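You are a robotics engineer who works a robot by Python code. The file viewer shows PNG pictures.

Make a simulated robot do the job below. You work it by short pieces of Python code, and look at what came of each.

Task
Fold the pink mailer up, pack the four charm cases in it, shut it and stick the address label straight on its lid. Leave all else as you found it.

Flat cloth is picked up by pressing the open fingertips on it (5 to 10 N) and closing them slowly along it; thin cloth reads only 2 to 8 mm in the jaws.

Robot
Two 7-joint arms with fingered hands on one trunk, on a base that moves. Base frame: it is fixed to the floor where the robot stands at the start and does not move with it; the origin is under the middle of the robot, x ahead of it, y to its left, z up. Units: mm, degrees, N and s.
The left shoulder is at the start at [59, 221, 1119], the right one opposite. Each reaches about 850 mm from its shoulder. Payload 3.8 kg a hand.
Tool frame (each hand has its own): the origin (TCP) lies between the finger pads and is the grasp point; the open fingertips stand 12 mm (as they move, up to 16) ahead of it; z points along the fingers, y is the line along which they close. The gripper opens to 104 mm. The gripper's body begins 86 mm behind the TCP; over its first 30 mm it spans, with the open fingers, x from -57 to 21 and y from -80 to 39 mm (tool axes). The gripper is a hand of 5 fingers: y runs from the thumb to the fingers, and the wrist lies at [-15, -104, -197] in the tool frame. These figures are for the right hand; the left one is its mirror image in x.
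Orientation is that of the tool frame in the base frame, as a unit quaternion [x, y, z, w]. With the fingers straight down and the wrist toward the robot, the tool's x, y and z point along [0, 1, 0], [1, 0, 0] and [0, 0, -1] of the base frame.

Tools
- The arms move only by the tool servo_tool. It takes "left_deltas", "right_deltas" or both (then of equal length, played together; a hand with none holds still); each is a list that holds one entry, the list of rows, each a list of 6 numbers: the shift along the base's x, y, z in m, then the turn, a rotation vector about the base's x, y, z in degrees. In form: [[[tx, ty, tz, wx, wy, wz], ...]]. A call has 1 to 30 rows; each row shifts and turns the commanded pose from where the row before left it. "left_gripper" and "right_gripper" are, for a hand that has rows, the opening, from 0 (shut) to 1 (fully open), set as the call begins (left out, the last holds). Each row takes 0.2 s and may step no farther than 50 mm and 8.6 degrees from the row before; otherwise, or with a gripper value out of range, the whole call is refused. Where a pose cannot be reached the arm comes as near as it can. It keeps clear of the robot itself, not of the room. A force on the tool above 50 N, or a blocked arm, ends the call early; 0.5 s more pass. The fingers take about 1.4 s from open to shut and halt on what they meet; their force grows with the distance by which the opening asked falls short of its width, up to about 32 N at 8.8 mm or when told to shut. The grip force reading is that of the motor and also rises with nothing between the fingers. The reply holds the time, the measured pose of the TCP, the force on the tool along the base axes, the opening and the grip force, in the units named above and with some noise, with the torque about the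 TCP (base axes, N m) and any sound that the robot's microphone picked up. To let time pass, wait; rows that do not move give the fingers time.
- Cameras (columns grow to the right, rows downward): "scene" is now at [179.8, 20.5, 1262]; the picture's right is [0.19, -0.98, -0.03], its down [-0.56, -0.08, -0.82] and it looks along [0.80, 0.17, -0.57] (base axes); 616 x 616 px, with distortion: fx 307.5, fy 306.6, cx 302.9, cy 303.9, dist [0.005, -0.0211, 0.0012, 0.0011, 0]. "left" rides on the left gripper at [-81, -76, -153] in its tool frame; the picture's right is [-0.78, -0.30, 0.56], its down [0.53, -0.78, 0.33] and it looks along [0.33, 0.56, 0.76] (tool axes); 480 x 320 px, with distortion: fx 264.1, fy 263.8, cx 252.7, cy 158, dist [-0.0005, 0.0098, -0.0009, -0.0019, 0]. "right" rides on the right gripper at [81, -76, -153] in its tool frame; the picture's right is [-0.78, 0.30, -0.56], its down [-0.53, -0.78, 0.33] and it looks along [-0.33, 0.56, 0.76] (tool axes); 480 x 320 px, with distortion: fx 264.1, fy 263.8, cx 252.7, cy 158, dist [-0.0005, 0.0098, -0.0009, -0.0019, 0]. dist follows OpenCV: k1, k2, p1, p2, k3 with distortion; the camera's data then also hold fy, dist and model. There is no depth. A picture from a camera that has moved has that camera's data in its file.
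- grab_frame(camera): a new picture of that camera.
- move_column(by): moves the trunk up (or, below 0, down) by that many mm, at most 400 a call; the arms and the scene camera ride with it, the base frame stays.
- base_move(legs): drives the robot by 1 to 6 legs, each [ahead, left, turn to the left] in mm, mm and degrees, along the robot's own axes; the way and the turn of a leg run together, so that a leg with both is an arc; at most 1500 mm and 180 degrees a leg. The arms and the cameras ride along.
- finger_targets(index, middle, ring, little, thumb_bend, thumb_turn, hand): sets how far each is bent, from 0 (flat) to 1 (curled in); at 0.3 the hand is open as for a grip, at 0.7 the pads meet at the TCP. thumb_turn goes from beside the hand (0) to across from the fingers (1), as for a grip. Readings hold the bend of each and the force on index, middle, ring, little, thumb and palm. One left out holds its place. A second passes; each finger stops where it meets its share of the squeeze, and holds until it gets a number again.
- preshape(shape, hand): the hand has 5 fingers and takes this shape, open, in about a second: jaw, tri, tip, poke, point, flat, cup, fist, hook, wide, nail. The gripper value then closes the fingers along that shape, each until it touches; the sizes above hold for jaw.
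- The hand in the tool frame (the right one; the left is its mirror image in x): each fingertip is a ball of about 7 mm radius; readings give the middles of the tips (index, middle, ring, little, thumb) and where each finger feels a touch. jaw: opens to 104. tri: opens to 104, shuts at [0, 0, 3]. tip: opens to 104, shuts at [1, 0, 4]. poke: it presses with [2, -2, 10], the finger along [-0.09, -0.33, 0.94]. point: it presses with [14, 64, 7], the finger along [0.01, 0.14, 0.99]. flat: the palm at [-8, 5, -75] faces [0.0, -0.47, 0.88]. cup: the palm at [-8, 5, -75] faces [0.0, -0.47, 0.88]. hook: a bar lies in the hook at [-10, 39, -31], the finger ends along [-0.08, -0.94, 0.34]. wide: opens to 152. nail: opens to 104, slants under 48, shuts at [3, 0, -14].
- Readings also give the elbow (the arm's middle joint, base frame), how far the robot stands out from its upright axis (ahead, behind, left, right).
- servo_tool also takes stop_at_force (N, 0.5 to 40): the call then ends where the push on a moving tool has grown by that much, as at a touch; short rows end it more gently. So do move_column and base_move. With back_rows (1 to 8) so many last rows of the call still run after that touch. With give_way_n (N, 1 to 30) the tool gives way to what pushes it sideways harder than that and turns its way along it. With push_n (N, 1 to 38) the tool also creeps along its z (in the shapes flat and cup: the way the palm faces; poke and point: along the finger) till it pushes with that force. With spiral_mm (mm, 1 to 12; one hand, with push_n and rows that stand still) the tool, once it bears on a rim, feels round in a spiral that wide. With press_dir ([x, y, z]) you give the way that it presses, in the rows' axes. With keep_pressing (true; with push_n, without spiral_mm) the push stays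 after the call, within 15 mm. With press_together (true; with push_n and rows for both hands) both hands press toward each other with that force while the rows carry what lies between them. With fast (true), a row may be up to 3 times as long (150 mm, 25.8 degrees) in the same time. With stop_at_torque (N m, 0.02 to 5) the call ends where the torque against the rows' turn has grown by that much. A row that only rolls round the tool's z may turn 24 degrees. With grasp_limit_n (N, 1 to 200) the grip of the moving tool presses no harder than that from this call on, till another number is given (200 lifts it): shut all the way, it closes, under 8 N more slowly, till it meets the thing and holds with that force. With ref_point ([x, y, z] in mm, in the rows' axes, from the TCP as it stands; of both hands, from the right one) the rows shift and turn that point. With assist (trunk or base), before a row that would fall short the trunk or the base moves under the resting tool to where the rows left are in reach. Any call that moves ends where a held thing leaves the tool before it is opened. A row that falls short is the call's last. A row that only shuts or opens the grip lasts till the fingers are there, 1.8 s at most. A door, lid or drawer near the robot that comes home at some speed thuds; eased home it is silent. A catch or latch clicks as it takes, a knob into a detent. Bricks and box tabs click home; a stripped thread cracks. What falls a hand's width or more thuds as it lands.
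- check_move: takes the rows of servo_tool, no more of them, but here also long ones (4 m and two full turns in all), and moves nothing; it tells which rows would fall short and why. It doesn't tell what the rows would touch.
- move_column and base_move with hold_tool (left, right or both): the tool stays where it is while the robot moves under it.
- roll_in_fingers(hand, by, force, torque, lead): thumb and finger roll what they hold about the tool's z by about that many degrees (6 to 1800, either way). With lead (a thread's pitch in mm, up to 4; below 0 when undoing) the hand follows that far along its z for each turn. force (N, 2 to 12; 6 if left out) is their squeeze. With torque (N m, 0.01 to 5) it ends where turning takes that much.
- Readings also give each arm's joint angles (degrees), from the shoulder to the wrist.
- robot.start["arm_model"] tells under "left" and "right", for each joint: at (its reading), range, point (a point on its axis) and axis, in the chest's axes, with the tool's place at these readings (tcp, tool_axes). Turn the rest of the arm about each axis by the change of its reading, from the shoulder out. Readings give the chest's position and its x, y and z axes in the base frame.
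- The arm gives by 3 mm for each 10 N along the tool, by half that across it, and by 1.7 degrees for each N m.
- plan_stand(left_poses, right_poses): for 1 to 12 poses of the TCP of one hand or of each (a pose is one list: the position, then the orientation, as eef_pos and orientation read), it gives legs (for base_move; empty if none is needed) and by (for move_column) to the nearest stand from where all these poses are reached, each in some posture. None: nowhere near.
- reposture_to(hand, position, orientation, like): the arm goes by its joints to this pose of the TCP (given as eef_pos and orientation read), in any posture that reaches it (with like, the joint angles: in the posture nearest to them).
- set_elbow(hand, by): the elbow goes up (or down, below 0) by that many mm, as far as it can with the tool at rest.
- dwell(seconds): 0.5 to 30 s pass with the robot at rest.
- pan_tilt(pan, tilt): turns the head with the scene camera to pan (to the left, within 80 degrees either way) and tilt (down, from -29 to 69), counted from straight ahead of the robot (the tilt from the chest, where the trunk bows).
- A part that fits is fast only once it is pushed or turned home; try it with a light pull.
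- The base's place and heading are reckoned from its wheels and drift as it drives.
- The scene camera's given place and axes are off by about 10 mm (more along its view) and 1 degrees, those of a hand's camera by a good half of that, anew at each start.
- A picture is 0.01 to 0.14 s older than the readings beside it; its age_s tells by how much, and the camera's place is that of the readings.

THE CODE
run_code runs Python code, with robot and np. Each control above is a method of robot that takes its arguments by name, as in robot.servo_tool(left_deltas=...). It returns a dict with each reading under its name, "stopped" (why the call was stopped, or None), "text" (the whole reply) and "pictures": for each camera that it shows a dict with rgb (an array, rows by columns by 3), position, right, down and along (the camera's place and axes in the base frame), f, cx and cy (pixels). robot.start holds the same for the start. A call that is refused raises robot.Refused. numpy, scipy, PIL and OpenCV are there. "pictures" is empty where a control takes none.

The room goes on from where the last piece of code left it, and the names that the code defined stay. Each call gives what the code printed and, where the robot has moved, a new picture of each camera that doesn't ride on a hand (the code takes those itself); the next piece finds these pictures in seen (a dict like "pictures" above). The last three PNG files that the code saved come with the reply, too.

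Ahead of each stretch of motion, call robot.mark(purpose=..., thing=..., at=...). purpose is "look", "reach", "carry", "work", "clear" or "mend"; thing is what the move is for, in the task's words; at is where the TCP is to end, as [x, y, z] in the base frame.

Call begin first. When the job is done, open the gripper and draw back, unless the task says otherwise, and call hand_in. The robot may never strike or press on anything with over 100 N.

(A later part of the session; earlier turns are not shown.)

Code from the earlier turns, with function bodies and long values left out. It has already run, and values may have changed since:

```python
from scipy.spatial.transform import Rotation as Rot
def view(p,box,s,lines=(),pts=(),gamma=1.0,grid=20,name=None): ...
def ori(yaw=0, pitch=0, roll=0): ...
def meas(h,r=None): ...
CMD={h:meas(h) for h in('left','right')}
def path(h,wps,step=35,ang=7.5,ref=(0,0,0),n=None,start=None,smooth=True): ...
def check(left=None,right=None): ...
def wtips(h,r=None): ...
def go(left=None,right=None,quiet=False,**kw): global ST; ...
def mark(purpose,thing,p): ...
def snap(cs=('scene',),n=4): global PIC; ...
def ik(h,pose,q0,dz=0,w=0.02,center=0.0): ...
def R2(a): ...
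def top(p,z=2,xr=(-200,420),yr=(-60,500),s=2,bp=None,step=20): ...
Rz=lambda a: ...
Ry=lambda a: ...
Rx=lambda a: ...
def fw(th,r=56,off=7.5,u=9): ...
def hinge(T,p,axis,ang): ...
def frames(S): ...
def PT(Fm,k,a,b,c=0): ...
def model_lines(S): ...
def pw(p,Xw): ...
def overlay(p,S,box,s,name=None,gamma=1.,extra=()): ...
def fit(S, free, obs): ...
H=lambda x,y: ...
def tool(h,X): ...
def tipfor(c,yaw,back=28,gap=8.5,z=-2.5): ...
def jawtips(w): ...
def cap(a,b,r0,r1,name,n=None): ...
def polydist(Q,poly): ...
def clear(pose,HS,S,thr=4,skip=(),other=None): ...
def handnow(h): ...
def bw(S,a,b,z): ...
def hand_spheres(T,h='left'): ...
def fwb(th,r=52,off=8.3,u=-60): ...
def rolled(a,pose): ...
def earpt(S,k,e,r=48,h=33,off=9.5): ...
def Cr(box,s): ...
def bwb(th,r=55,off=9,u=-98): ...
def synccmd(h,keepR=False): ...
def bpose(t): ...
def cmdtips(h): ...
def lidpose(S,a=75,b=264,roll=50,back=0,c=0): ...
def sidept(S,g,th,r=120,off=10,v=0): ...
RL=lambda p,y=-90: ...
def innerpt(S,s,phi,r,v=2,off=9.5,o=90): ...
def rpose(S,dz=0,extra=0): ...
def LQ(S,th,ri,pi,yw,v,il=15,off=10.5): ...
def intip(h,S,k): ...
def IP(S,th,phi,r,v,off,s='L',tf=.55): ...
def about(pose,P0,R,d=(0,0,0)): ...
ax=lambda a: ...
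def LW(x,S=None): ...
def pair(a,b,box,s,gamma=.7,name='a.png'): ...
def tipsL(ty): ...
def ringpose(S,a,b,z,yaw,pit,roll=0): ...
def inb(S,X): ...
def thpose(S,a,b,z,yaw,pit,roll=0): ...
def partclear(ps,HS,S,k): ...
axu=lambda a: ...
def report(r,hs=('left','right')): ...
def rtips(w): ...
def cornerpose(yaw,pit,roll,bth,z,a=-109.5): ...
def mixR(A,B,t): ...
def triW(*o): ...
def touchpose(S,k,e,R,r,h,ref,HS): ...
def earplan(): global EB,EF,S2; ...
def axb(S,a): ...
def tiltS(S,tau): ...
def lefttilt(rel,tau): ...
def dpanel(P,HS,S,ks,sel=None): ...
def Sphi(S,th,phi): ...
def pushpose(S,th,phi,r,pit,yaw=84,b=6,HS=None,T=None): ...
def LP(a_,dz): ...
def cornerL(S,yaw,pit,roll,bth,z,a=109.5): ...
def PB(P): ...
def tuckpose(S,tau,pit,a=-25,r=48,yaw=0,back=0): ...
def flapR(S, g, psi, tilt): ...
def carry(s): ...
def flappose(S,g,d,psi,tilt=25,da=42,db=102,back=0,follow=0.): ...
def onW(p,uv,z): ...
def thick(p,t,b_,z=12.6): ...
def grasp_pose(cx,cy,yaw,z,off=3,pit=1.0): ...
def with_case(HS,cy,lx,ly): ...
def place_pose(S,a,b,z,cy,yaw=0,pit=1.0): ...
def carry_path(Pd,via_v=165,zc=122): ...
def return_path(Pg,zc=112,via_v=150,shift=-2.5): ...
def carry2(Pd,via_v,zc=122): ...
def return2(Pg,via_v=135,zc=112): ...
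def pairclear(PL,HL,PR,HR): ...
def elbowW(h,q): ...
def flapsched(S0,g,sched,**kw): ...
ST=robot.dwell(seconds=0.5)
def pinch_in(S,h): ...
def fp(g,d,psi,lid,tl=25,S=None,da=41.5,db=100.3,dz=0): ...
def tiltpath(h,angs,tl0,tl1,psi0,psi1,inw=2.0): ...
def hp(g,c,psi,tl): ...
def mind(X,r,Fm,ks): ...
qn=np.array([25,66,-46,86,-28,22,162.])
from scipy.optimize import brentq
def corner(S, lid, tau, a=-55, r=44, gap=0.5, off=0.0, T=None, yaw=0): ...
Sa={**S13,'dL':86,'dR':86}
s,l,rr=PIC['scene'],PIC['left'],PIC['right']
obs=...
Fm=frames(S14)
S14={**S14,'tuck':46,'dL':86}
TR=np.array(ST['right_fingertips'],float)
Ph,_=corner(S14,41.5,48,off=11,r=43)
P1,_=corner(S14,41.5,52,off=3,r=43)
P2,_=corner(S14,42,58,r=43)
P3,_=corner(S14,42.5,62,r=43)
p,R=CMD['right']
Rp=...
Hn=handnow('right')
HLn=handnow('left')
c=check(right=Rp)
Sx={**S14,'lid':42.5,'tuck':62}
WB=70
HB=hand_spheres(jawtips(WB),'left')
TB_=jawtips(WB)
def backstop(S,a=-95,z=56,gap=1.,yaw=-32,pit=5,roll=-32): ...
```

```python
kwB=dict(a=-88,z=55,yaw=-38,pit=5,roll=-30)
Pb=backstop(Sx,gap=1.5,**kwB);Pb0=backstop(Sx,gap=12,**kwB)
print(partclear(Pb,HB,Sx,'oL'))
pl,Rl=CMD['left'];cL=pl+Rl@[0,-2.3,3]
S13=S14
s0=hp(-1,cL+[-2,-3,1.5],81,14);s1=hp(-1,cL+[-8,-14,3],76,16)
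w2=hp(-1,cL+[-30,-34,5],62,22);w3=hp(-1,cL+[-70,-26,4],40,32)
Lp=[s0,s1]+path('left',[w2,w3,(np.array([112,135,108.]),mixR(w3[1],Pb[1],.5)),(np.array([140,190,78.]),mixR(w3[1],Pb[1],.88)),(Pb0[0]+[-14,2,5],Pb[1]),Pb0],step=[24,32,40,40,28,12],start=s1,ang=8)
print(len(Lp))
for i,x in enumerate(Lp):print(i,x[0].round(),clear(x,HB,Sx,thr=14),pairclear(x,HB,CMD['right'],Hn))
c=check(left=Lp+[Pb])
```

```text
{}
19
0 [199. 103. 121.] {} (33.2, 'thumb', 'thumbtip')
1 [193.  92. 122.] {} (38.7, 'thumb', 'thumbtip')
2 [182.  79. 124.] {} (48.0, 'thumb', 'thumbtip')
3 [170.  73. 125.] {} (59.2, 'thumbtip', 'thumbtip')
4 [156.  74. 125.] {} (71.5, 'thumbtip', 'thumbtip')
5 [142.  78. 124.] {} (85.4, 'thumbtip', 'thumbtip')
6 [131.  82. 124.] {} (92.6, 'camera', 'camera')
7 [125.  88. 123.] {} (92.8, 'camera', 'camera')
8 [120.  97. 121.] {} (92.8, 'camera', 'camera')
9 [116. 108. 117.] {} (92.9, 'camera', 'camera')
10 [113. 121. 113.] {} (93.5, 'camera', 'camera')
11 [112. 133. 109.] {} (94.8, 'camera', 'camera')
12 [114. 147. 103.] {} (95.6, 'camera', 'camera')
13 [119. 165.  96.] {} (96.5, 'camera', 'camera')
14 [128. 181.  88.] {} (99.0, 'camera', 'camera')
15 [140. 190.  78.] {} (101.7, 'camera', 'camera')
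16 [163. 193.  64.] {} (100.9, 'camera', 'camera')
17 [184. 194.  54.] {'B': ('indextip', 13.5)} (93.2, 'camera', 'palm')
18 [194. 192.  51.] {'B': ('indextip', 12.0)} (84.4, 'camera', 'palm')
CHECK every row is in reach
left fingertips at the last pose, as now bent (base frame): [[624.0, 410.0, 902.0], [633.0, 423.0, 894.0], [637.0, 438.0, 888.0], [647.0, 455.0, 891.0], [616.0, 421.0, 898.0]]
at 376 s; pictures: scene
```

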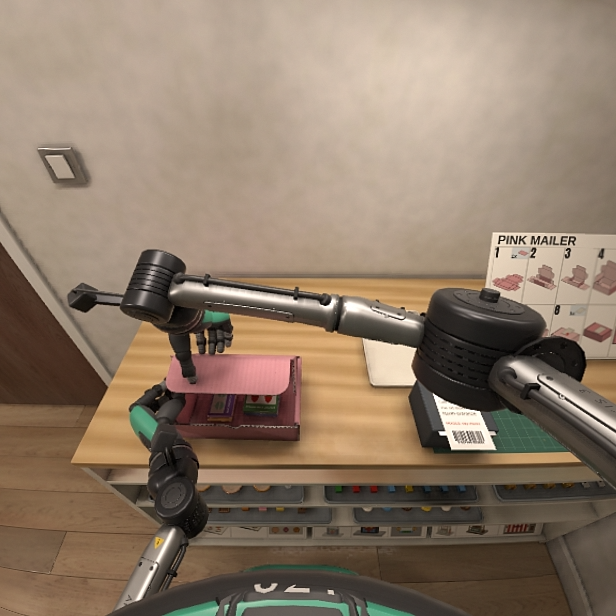

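```python
mark('reach','rear wall of the pink mailer',Pb[0])
r=go(left=Lp,left_gripper=WB/104,grasp_limit_n=11)
report(ST,['right'])
snap(('scene','right','left'),4)
overlay(PIC['scene'],Sx,(130,330,350,470),4,name='s.png')
a=overlay(PIC['left'],Sx,(0,0,480,320),2,gamma=.7);b=overlay(PIC['right'],Sx,(0,0,480,320),2,gamma=.7)
a.save('l.png');b.save('r.png')
```

```text
t 380.0 stopped: None
  > right_touch: [-, -, -, -, [0.5, -32.5, 9.0]]
  > left joints allow a turn about the tool's z of: [30.0, -20.0]
left W [192.5 189.8  51.6] err [-1.1 -2.3  0.6] [-0.1 -0.1  0.1] F [ 0.2  0.7 -0.5] w 69.8 ff [0.1, 0.1, 0.0, 0.0, 0.0, 0.0] q [ 36  46 -48  65 -68  56 138]
t 380.0 stopped: None
  > right_touch: [-, -, -, -, [0.5, -32.5, 9.0]]
  > left joints allow a turn about the tool's z of: [30.0, -20.0]
right W [255.3 103.  176.9] err [-0.2 -0.5  1.7] [-0.1  0.1 -0.2] F [ 0.1 -0.4  1.9] w 55.8 ff [0.1, 0.0, 0.0, 0.0, 2.1, 0.0] q [ 69  -5 -83  80  43 -92  83]
at 380 s; pictures: scene, s.png, l.png, r.png
```

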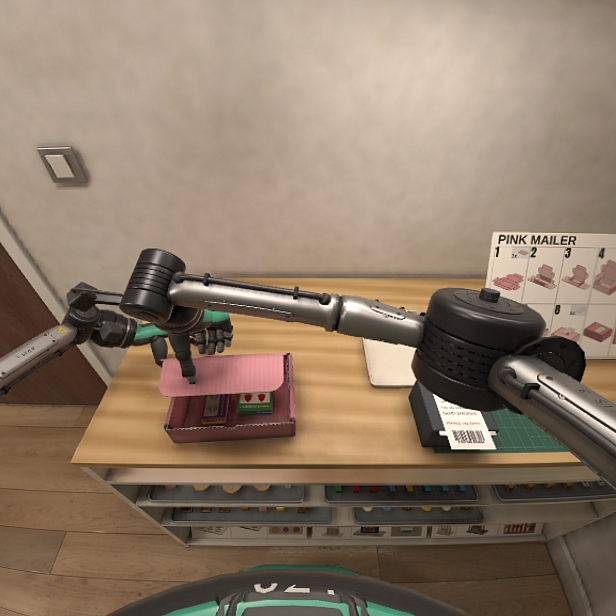

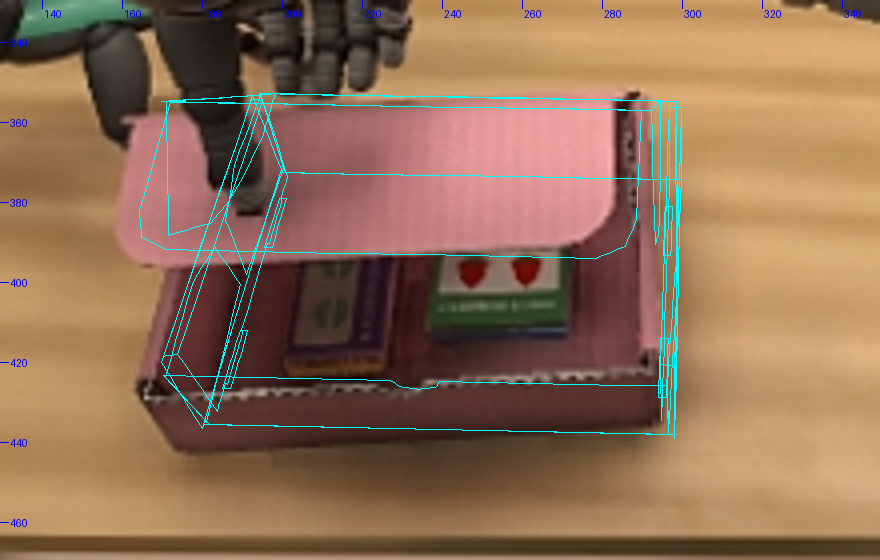

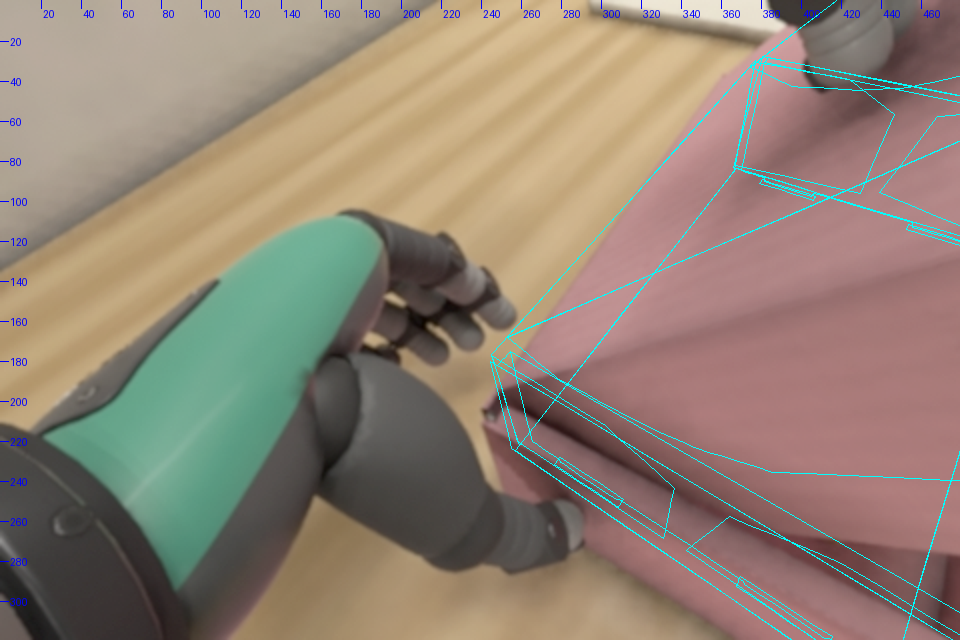

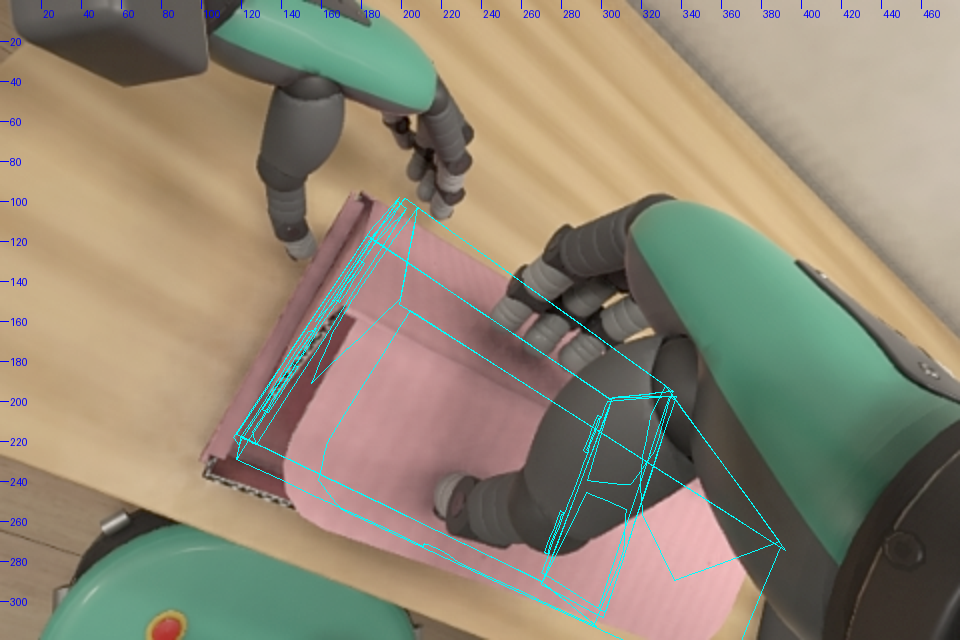

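```python
view(PIC['scene'],(145,340,310,450),6,grid=10,name='s.png',gamma=.8)
view(PIC['right'],(85,80,240,275),5,grid=10,gamma=.8,name='r.png')
view(PIC['left'],(225,140,345,290),6,grid=10,gamma=.8,name='l.png')
```

```text
at 380 s; pictures: s.png, r.png, l.png
```

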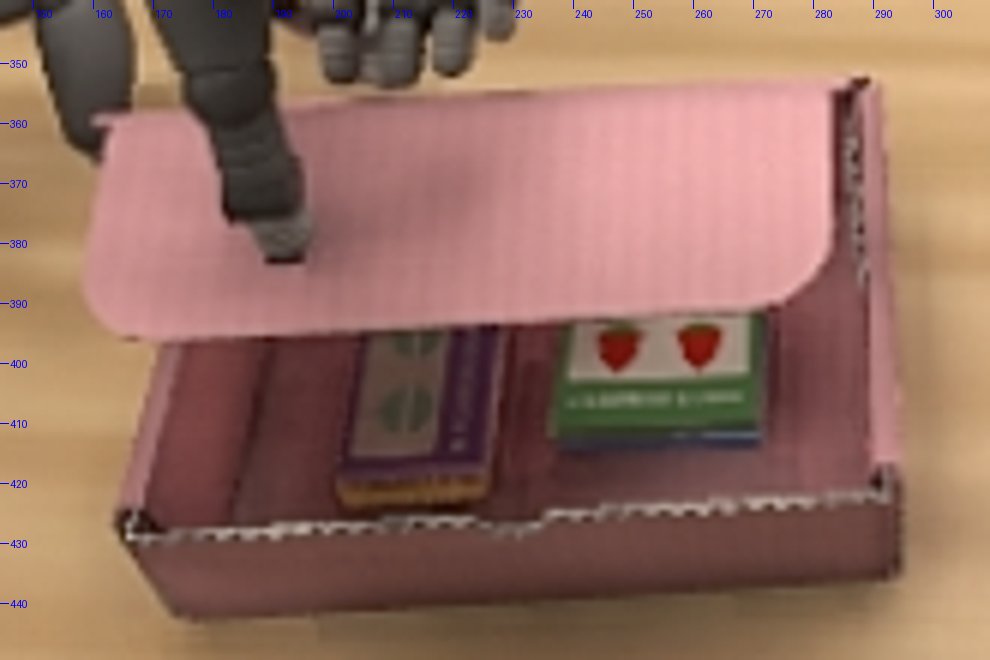

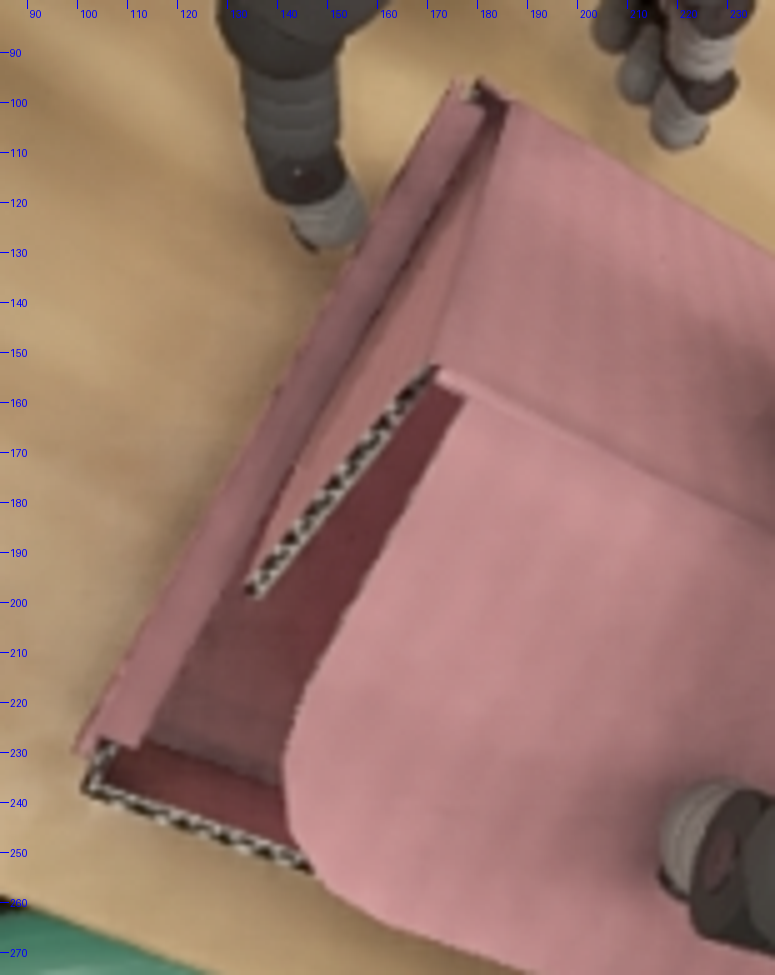

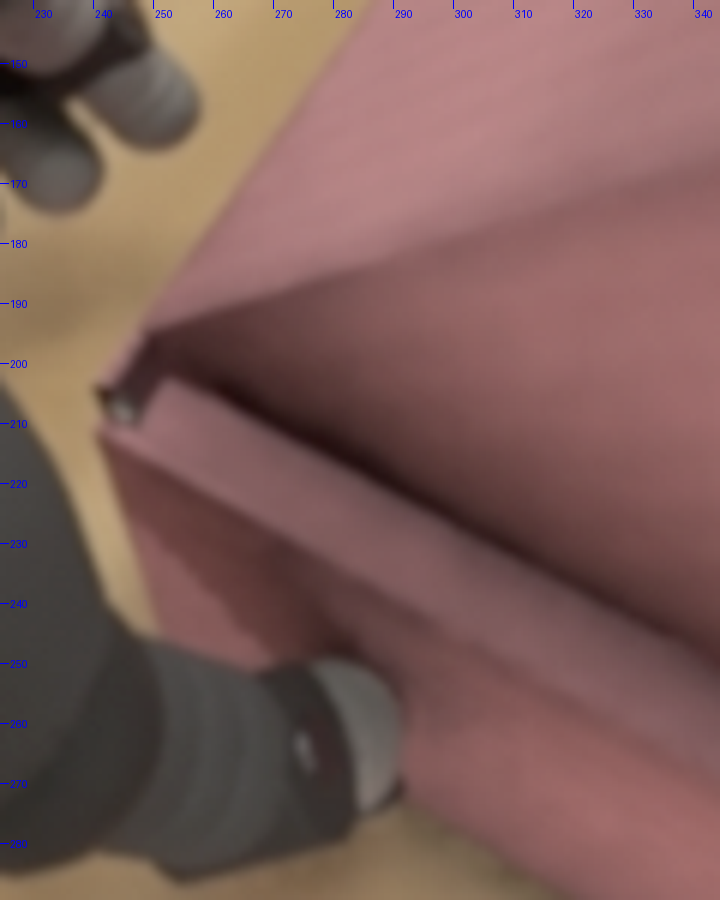

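```python
s,l,rr=PIC['scene'],PIC['left'],PIC['right']
obs=[(s,'F',0,-131.5,230.3,427.3),(s,'F',112.5,-142.5,292.5,422),(s,'F',-112.5,-142.5,165.7,429),(s,'floor',115.5,-74,294.3,435.3),(s,'floor',-115.5,-74,173.5,442),(s,'lid',-104,285,160,359.5),(s,'B',112.5,141.5,289,353),
 (rr,'lid',-104,285,171,155.3),(rr,'dL',-163,258,134.5,198),(rr,'B',-112.5,141.5,180.3,96),(rr,'F',-112.5,-142.5,102.3,237.5),(l,'B',-112.5,141.5,240.5,204),(l,'lid',-104,141.5,249,195),
 (s,'tuck',-78,349,169,396),(s,'tuck',78,349,271.5,390.5)]
S15=fit(Sx,['u','v','rot','lid','dL','F','tuck'],obs)
S15b=fit(Sx,['u','v','rot','lid','dL','F','tuck','B'],obs)
Fm=frames(S15);print([ (np.array(o[4:])-pw(o[0],PT(Fm,*o[1:4]))[0]).round(1).tolist() for o in obs])
print('left tips',inb(S15,wtips('left')).round(1));
X=wtips('right')
for k in('lid','tuck'):print(k,((X-Fm[k][:3,3])@Fm[k][:3,:3]).round(1))
overlay(PIC['scene'],S15,(130,330,350,470),4,name='s.png');overlay(PIC['right'],S15,(80,80,400,320),3,gamma=.7,name='r.png')
```

```text
rms 0.94 {'u': 297.1, 'v': 121.4, 'rot': 3.5, 'lid': 42.7, 'dL': 85.6, 'F': 83.9, 'tuck': 58.1}
rms 0.94 {'u': 297.1, 'v': 121.5, 'rot': 3.5, 'lid': 42.7, 'dL': 85.6, 'F': 83.9, 'tuck': 58.2, 'B': 86.5}
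[[0.3, -0.5], [0.3, -0.2], [1.1, -0.2], [0.2, 0.0], [-1.0, -0.1], [-0.5, -0.9], [-0.4, 0.5], [-2.5, -0.8], [-0.2, 0.3], [-1.7, 0.0], [-0.6, 0.2], [-0.2, -2.0], [0.9, -0.9], [0.9, -0.3], [2.2, -0.7]]
left tips [[ -68.1  103.    53. ]
 [ -78.7  111.7   44.2]
 [ -89.7  123.1   38.5]
 [-105.8  136.7   43.5]
 [-126.3   40.5   43.8]]
lid [[-46.7 253.4 -14.7]
 [-29.1 253.9 -12.5]
 [-13.2 256.1 -16.1]
 [  2.6 263.8 -25. ]
 [-45.9 309.8  28.2]]
tuck [[-46.7 255.8  19.1]
 [-29.1 257.9  19.8]
 [-13.2 256.   16.1]
 [  2.6 252.6   4.8]
 [-45.9 322.1  -6.2]]
at 380 s; pictures: s.png, r.png
```

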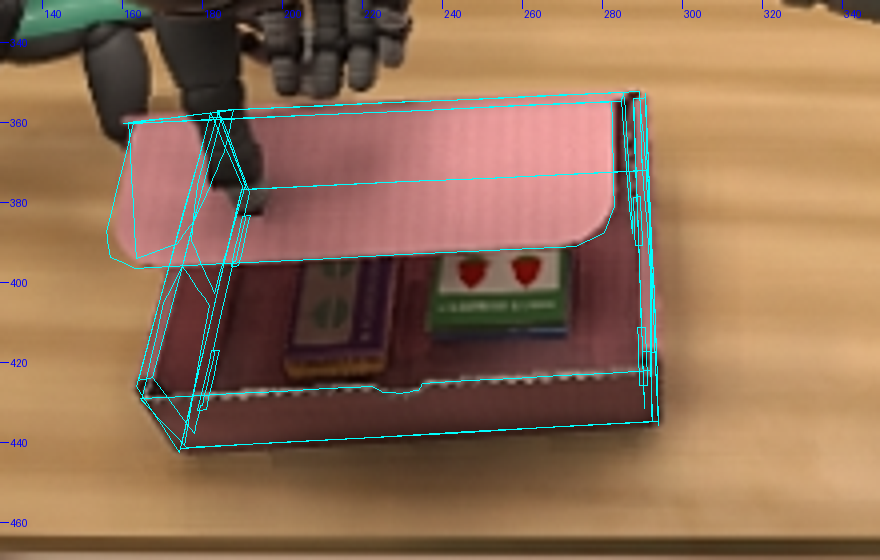

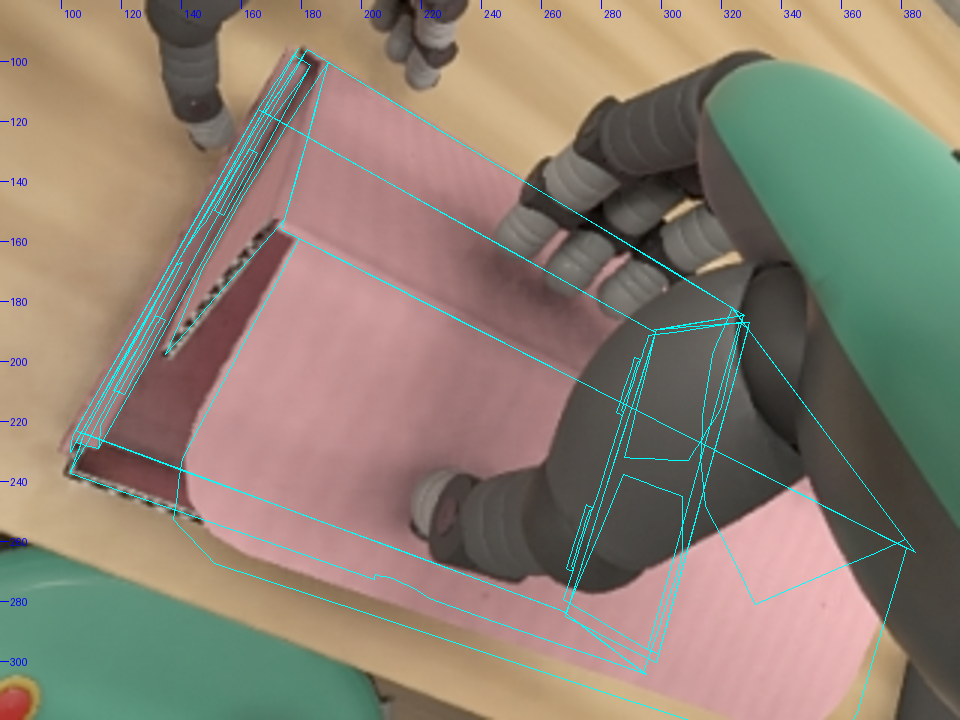

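```python
S15={**S15,'tuck':60,'dR':86}
pl,Rl=CMD['left'];tl=wtips('left')[0];tgt=PT(frames(S15),'B',-75,73+55-1.5,-(7.9+0.0));dl=tgt-tl;print(dl.round(1))
Lp=[(pl+dl*[.7,.45,.5],Rl),(pl+dl*[1,.85,1],Rl),(pl+dl,Rl)]
pr,Rr=CMD['right'];yaw0=-0.9-S15['rot']
def cpose(lid,tau,t,S=None,r=37.5,a=-46,gap=2.,off=-.8):
    S=S or S15;Fm=frames({**S,'lid':lid,'tuck':tau});X=PT(Fm,'tuck',a,285+r,-(7.6+off));TL=Fm['lid'];T=TR;yw=S['rot']+yaw0*(1-t)
    def f(pit):
        R=ori(yw,pit,0);Y=X+(T[:2]-T[4])@R.T;return (-((Y-TL[:3,3])@TL[:3,2])).min()-7.6-gap
    pit=brentq(f,-70,70);R=ori(yw,pit,0);return (X-R@T[4],R)
P0=cpose(42.7,60,0,gap=4.9);print(P0[0].round(1),pr.round(1),meas('right')[0].round(1),np.degrees(Rot.from_matrix(P0[1]@Rr.T).as_rotvec()).round(1))
sch=[(42.8,66,.1,4.5),(43.3,73,.25,4),(44.5,80,.4,3.5),(46.5,87,.55,3),(49,93,.7,2.5),(52,99,.85,2.5),(55.5,103,1,2),(59,105,1,2)]
Rp=[CMD['right']]*2+[cpose(l_,t_,k,gap=g_) for l_,t_,k,g_ in sch]
print(np.array([x[0] for x in Rp]).round(1))
print([pairclear(Lp[-1],HB,x,Hn)[0] for x in Rp],clear(Lp[-1],handnow('left'),S15,thr=10))
c=check(left=Lp,right=Rp)
```

```text
[ -5.7 -19.2  -0.1]
[255.1 102.6 176.7] [255.6 103.6 175.2] [255.3 103.  176.9] [ 0.6 -0.   0. ]
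[[255.6 103.6 175.2]
 [255.6 103.6 175.2]
 [254.9 102.7 173.8]
 [254.4 102.6 169.6]
 [254.1 101.9 164. ]
 [253.7 100.8 157. ]
 [253.4  99.3 149.5]
 [253.1  98.1 141.7]
 [252.8  96.  133.5]
 [252.9  93.5 126.6]]
[86.0, 86.0, 86.2, 84.6, 82.9, 81.2, 79.7, 78.7, 78.4, 80.0] {'B': ('indextip', 2.1), 'lid': ('indextip', 7.8), 'oL': ('thumbtip', 8.2)}
CHECK every row is in reach
left fingertips at the last pose, as now bent (base frame): [[648.0, 396.0, 904.0], [656.0, 409.0, 895.0], [665.0, 421.0, 890.0], [674.0, 440.0, 894.0], [577.0, 442.0, 895.0]]
right fingertips at the last pose, as now bent (base frame): [[579.0, 361.0, 979.0], [582.0, 344.0, 979.0], [585.0, 329.0, 983.0], [587.0, 314.0, 995.0], [511.0, 342.0, 968.0]]
at 380 s; pictures: scene
```

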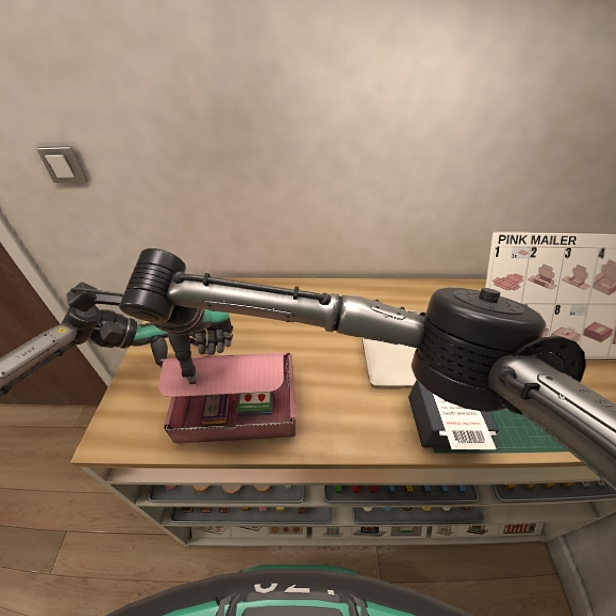

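```python
OFF=np.array([.4,1.0,-1.2])
Rp=[CMD['right']]*2+[(x[0]+OFF,x[1]) for x in Rp[2:]]
mark('work','tuck flap of the pink mailer',cpose(74,101,1)[0])
r=go(left=Lp,right=Rp)
snap(('scene','right','left'),4)
Sx={**S15,'lid':59,'tuck':103}
overlay(PIC['scene'],Sx,(130,330,350,470),4,name='s.png')
a=overlay(PIC['left'],Sx,(0,0,480,320),2,gamma=.7);b=overlay(PIC['right'],Sx,(0,0,480,320),2,gamma=.7)
a.save('l.png');b.save('r.png')
```

```text
t 382.4 stopped: None
  > left_touch: [[-9.2, 40.2, 5.3], -, -, -, -]
  > right_touch: [-, -, -, -, [0.4, -32.3, 5.4]]
  > left joints allow a turn about the tool's z of: [40.0, -20.0]
  > right joints allow a turn about the tool's z of: [40.0, -80.0]
left W [189.  173.6  52.6] err [1.  0.8 1.8] [-0.  -0.3  0.3] F [0.  3.4 1.1] w 71.4 ff [3.0, 0.0, 0.0, 0.1, 0.1, 0.0] q [ 31  50 -45  70 -68  54 139]
right W [252.2  93.2 127.2] err [-1.1 -1.3  1.8] [-0.2  0.1 -0.1] F [ 0.6 -5.3  4.5] w 57.4 ff [0.1, 0.0, 0.1, 0.1, 5.5, 0.0] q [ 63  -3 -97  90  16 -88  95]
at 382 s; pictures: scene, s.png, l.png, r.png
```

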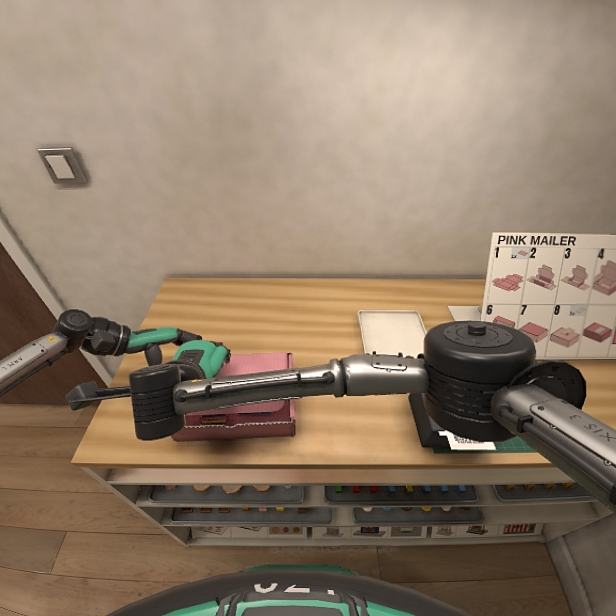

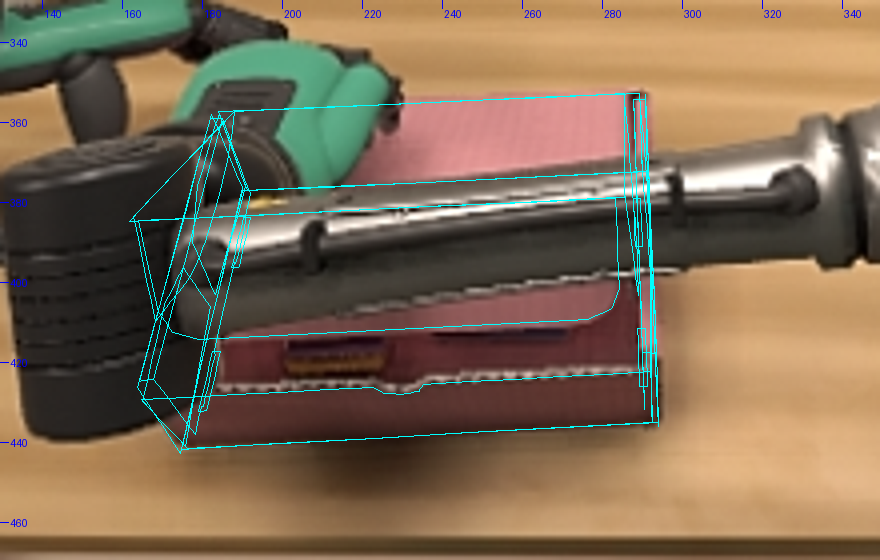

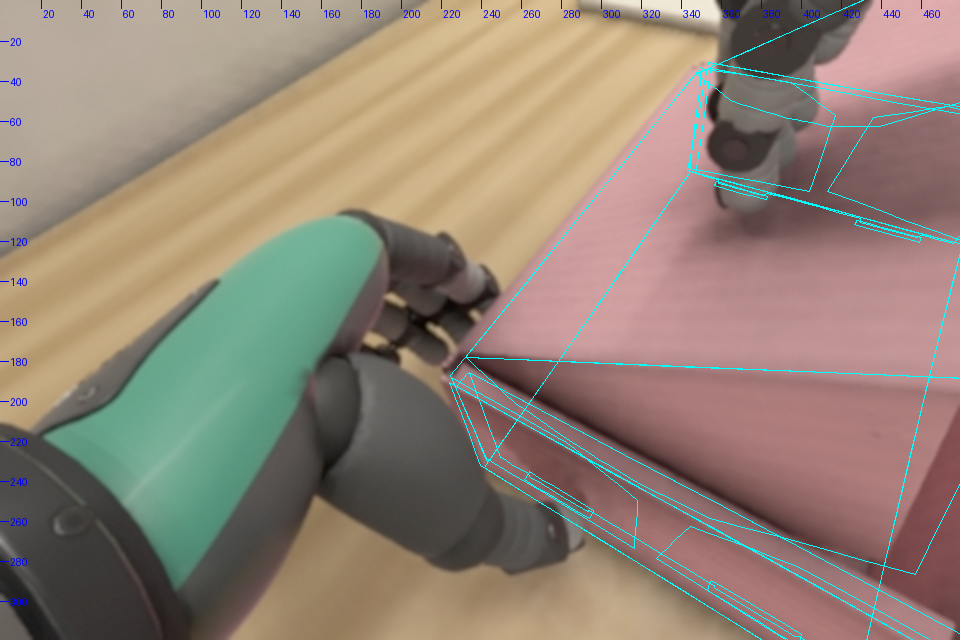

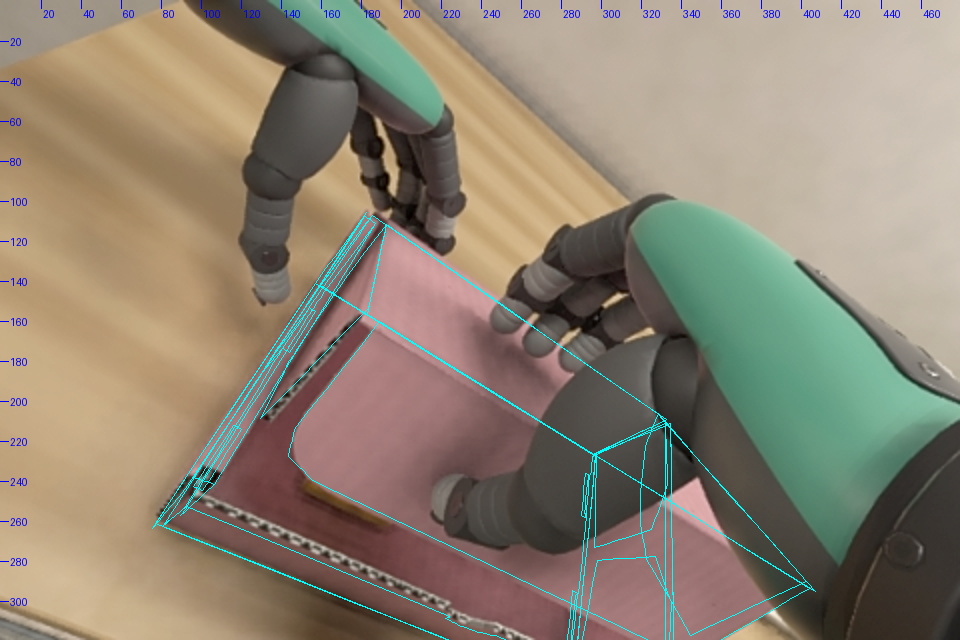

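```python
view(PIC['right'],(65,95,300,320),4,grid=10,gamma=.8,name='r.png')
view(PIC['left'],(200,150,480,320),4,grid=10,gamma=.8,name='l.png')
view(PIC['scene'],(170,340,310,450),6,grid=10,name='s.png',gamma=.8)
```

```text
at 382 s; pictures: r.png, l.png, s.png
```

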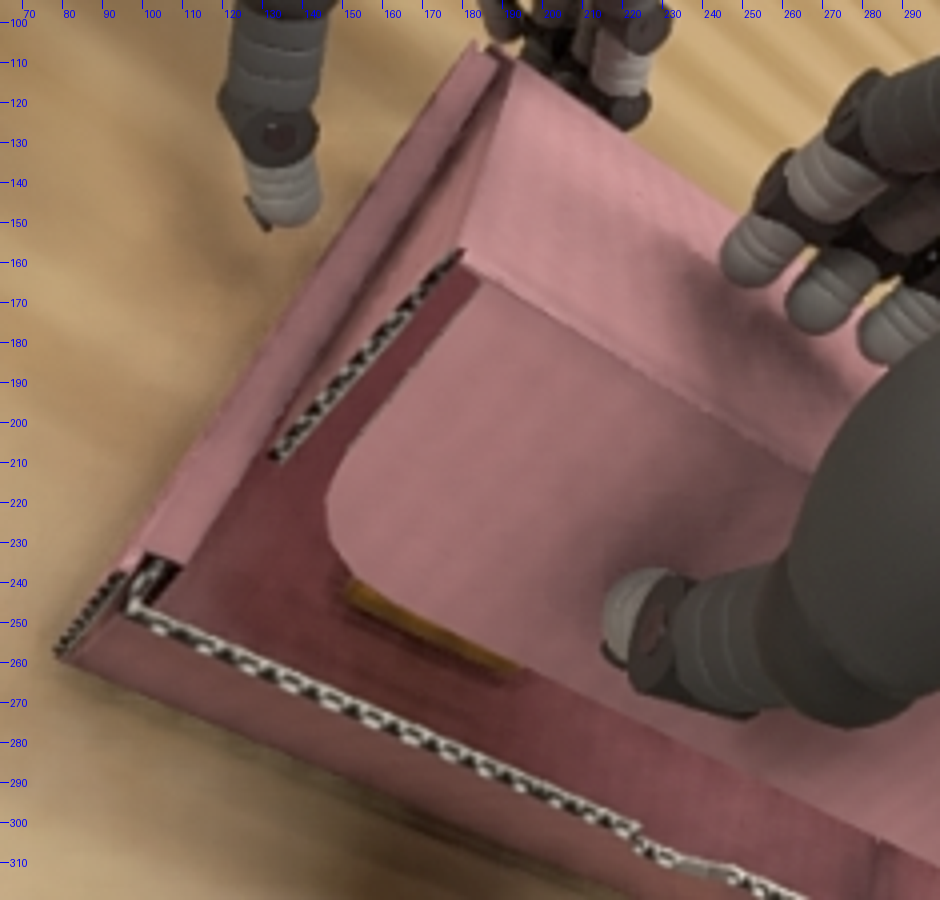

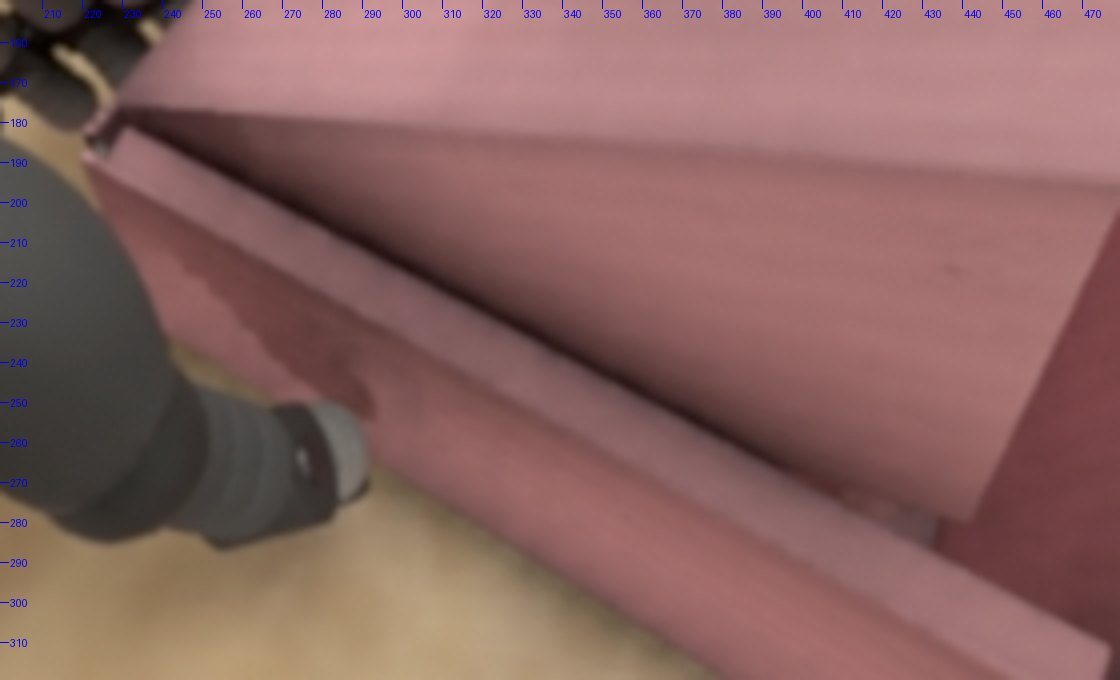

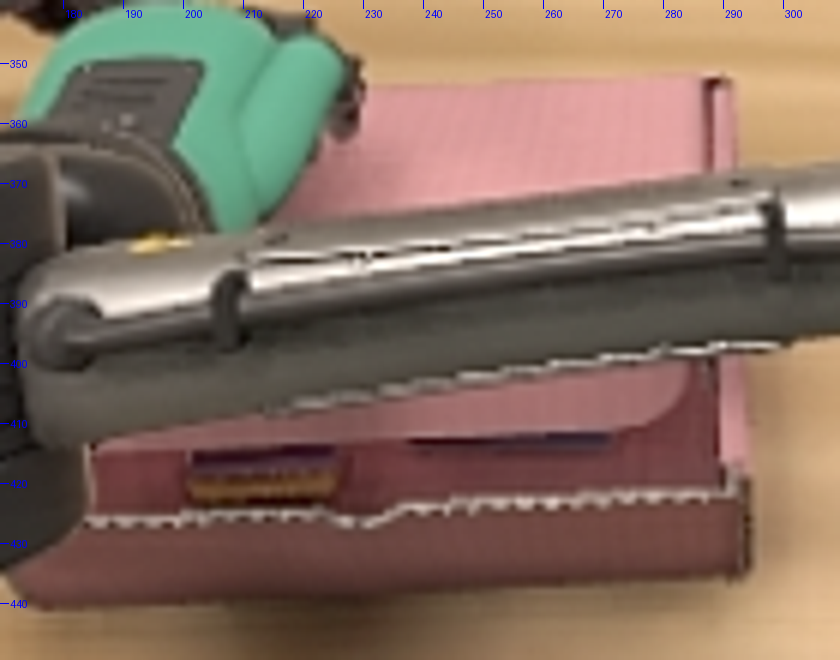

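```python
s,l,rr=PIC['scene'],PIC['left'],PIC['right']
obs=[(s,'F',0,-131.5,229.3,426.5),(s,'F',112.5,-142.5,292,421.7),(s,'floor',115.5,-74,294,435),(s,'B',112.5,141.5,290,352.7),
 (rr,'lid',-104,285,180,160),(rr,'dL',-163,258,133,209.5),(rr,'B',-112.5,141.5,186.5,106),(rr,'F',-112.5,-142.5,97,247),(rr,'floor',-115.5,-74,78.5,258.5),(l,'B',-112.5,141.5,220.5,182.5),(l,'lid',-104,141.5,229,176),(l,'dL',-163,258,442,279),
 (s,'tuck',76,347,272,411),(rr,'tuck',-76,347,163,246.5)]
S16=fit(Sx,['u','v','rot','lid','dL','F','tuck'],obs)
S16b=fit(Sx,['u','v','rot','lid','dL','F','tuck','B'],obs)
Fm=frames(S16);print([ (np.array(o[4:])-pw(o[0],PT(Fm,*o[1:4]))[0]).round(1).tolist() for o in obs])
X=wtips('right')
for k in('lid','tuck'):print(k,((X-Fm[k][:3,3])@Fm[k][:3,:3]).round(1))
print(inb(S16,PT(Fm,'tuck',0,347)),inb(S16,PT(Fm,'F',50,-142.5)),inb(S16,X).round(1))
print(ST['right_fingertips'])
```

```text
rms 0.9 {'u': 297.1, 'v': 124.5, 'rot': 3.0, 'lid': 61.6, 'dL': 88.7, 'F': 83.8, 'tuck': 98.9}
rms 0.82 {'u': 297.3, 'v': 123.4, 'rot': 3.0, 'lid': 62.8, 'dL': 88.6, 'F': 84.7, 'tuck': 98.7, 'B': 85.3}
[[-0.7, -0.0], [0.1, 0.2], [0.2, 0.5], [0.2, 0.7], [1.1, -0.4], [-0.7, -0.1], [-1.5, 0.8], [1.3, 0.8], [-0.7, 1.4], [-0.4, -1.1], [0.6, 1.2], [-1.1, -0.8], [0.9, -0.5], [-2.3, -0.6]]
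lid [[-53.3 233.6 -13.2]
 [-35.6 232.9 -12.2]
 [-19.9 234.5 -16.7]
 [ -4.3 241.9 -26.2]
 [-46.8 287.5  33.3]]
tuck [[-53.3 279.9  52.8]
 [-35.6 281.   53.3]
 [-19.9 276.3  52.5]
 [ -4.3 265.8  46.6]
 [-46.8 317.5  -7.6]]
[[ 2.33126518e-14 -6.89149784e+01  8.70205062e+01]] [[ 50.         -80.55412663  69.08824191]] [[-53.3   5.9 128.1]
 [-35.6   5.9 127. ]
 [-19.9   7.  131.6]
 [ -4.3   5.7 143.6]
 [-46.8 -64.4 117.1]]
[[6.6, 34.8, 3.4], [-11.1, 34.5, 4.5], [-26.8, 36.2, 0.0], [-42.4, 36.8, -12.1], [0.6, -36.4, 2.6]]
at 382 s; pictures: none, as the robot has not moved
```

```python
H0=PT(Fm,'lid',0,141.5);AX=Rz(S16['rot'])@[1,0,0]
def rotax(deg): return Rot.from_rotvec(AX*np.radians(deg)).as_matrix()
TRn=np.array(ST['right_fingertips'],float)
P0=CMD['right'];th=P0[0]+P0[1]@TRn[4];nT=Fm['tuck'][:3,2]
Rp=[]
for a_,k in((3,.25),(6,.5),(9,.75),(11.5,.92),(13.8,1)):
    P=about(P0,th,rotax(-3.6*k),nT*1.2*min(1,2*k));Rp.append(about(P,H0,rotax(a_)))
Sy={**S16,'lid':75.4,'tuck':100}
Hn=handnow('right')
print(Rp[-1][0].round(1),partclear(Rp[-1],Hn,Sy,'F'),partclear(Rp[-1],Hn,Sy,'lid'),clear(Rp[-1],Hn,None,thr=30))
c=check(right=Rp)
if 'every row' in c['text']:
    r=go(right=Rp);report(ST,['left'])
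    snap(('scene','right','left'),4)
    overlay(PIC['scene'],Sy,(130,330,350,470),4,name='s.png')
    a=overlay(PIC['left'],Sy,(0,0,480,320),2,gamma=.7);b=overlay(PIC['right'],Sy,(0,0,480,320),2,gamma=.7)
    a.save('l.png');b.save('r.png')
```

```text
[253.7  86.5  96.5] {np.str_('thumbtip'): 7.5} {np.str_('indextip'): 1.0, np.str_('middletip'): 0.1, np.str_('ringtip'): 4.7} {}
CHECK every row is in reach
right fingertips at the last pose, as now bent (base frame): [[571.0, 359.0, 955.0], [574.0, 342.0, 955.0], [577.0, 327.0, 959.0], [576.0, 311.0, 970.0], [505.0, 341.0, 931.0]]
t 383.9 stopped: None
  > left_touch: [[-9.2, 38.8, 4.7], -, -, -, -]
  > right_touch: [-, [-11.3, 34.3, 12.8], -, -, [1.1, -30.4, 6.1]]
  > right joints allow a turn about the tool's z of: [30.0, -100.0]
right W [253.1  85.   97. ] err [-0.7 -1.4  0.5] [-0.1  0.3  0.2] F [ 0.5 -4.7  3.8] w 56.8 ff [0.1, 1.5, 0.0, 0.1, 4.3, 0.1] q [ 53  -3 -99  89  -4 -89  97]
t 383.9 stopped: None
  > left_touch: [[-9.2, 38.8, 4.7], -, -, -, -]
  > right_touch: [-, [-11.3, 34.3, 12.8], -, -, [1.1, -30.4, 6.1]]
  > right joints allow a turn about the tool's z of: [30.0, -100.0]
left W [189.4 173.4  52.5] err [1.5 0.5 1.7] [ 0.1 -0.2  0.5] F [-0.1  4.1 -0.2] w 70.4 ff [4.0, 0.0, 0.0, 0.0, 0.0, 0.0] q [ 32  50 -45  70 -68  54 139]
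at 384 s; pictures: scene, s.png, l.png, r.png
```

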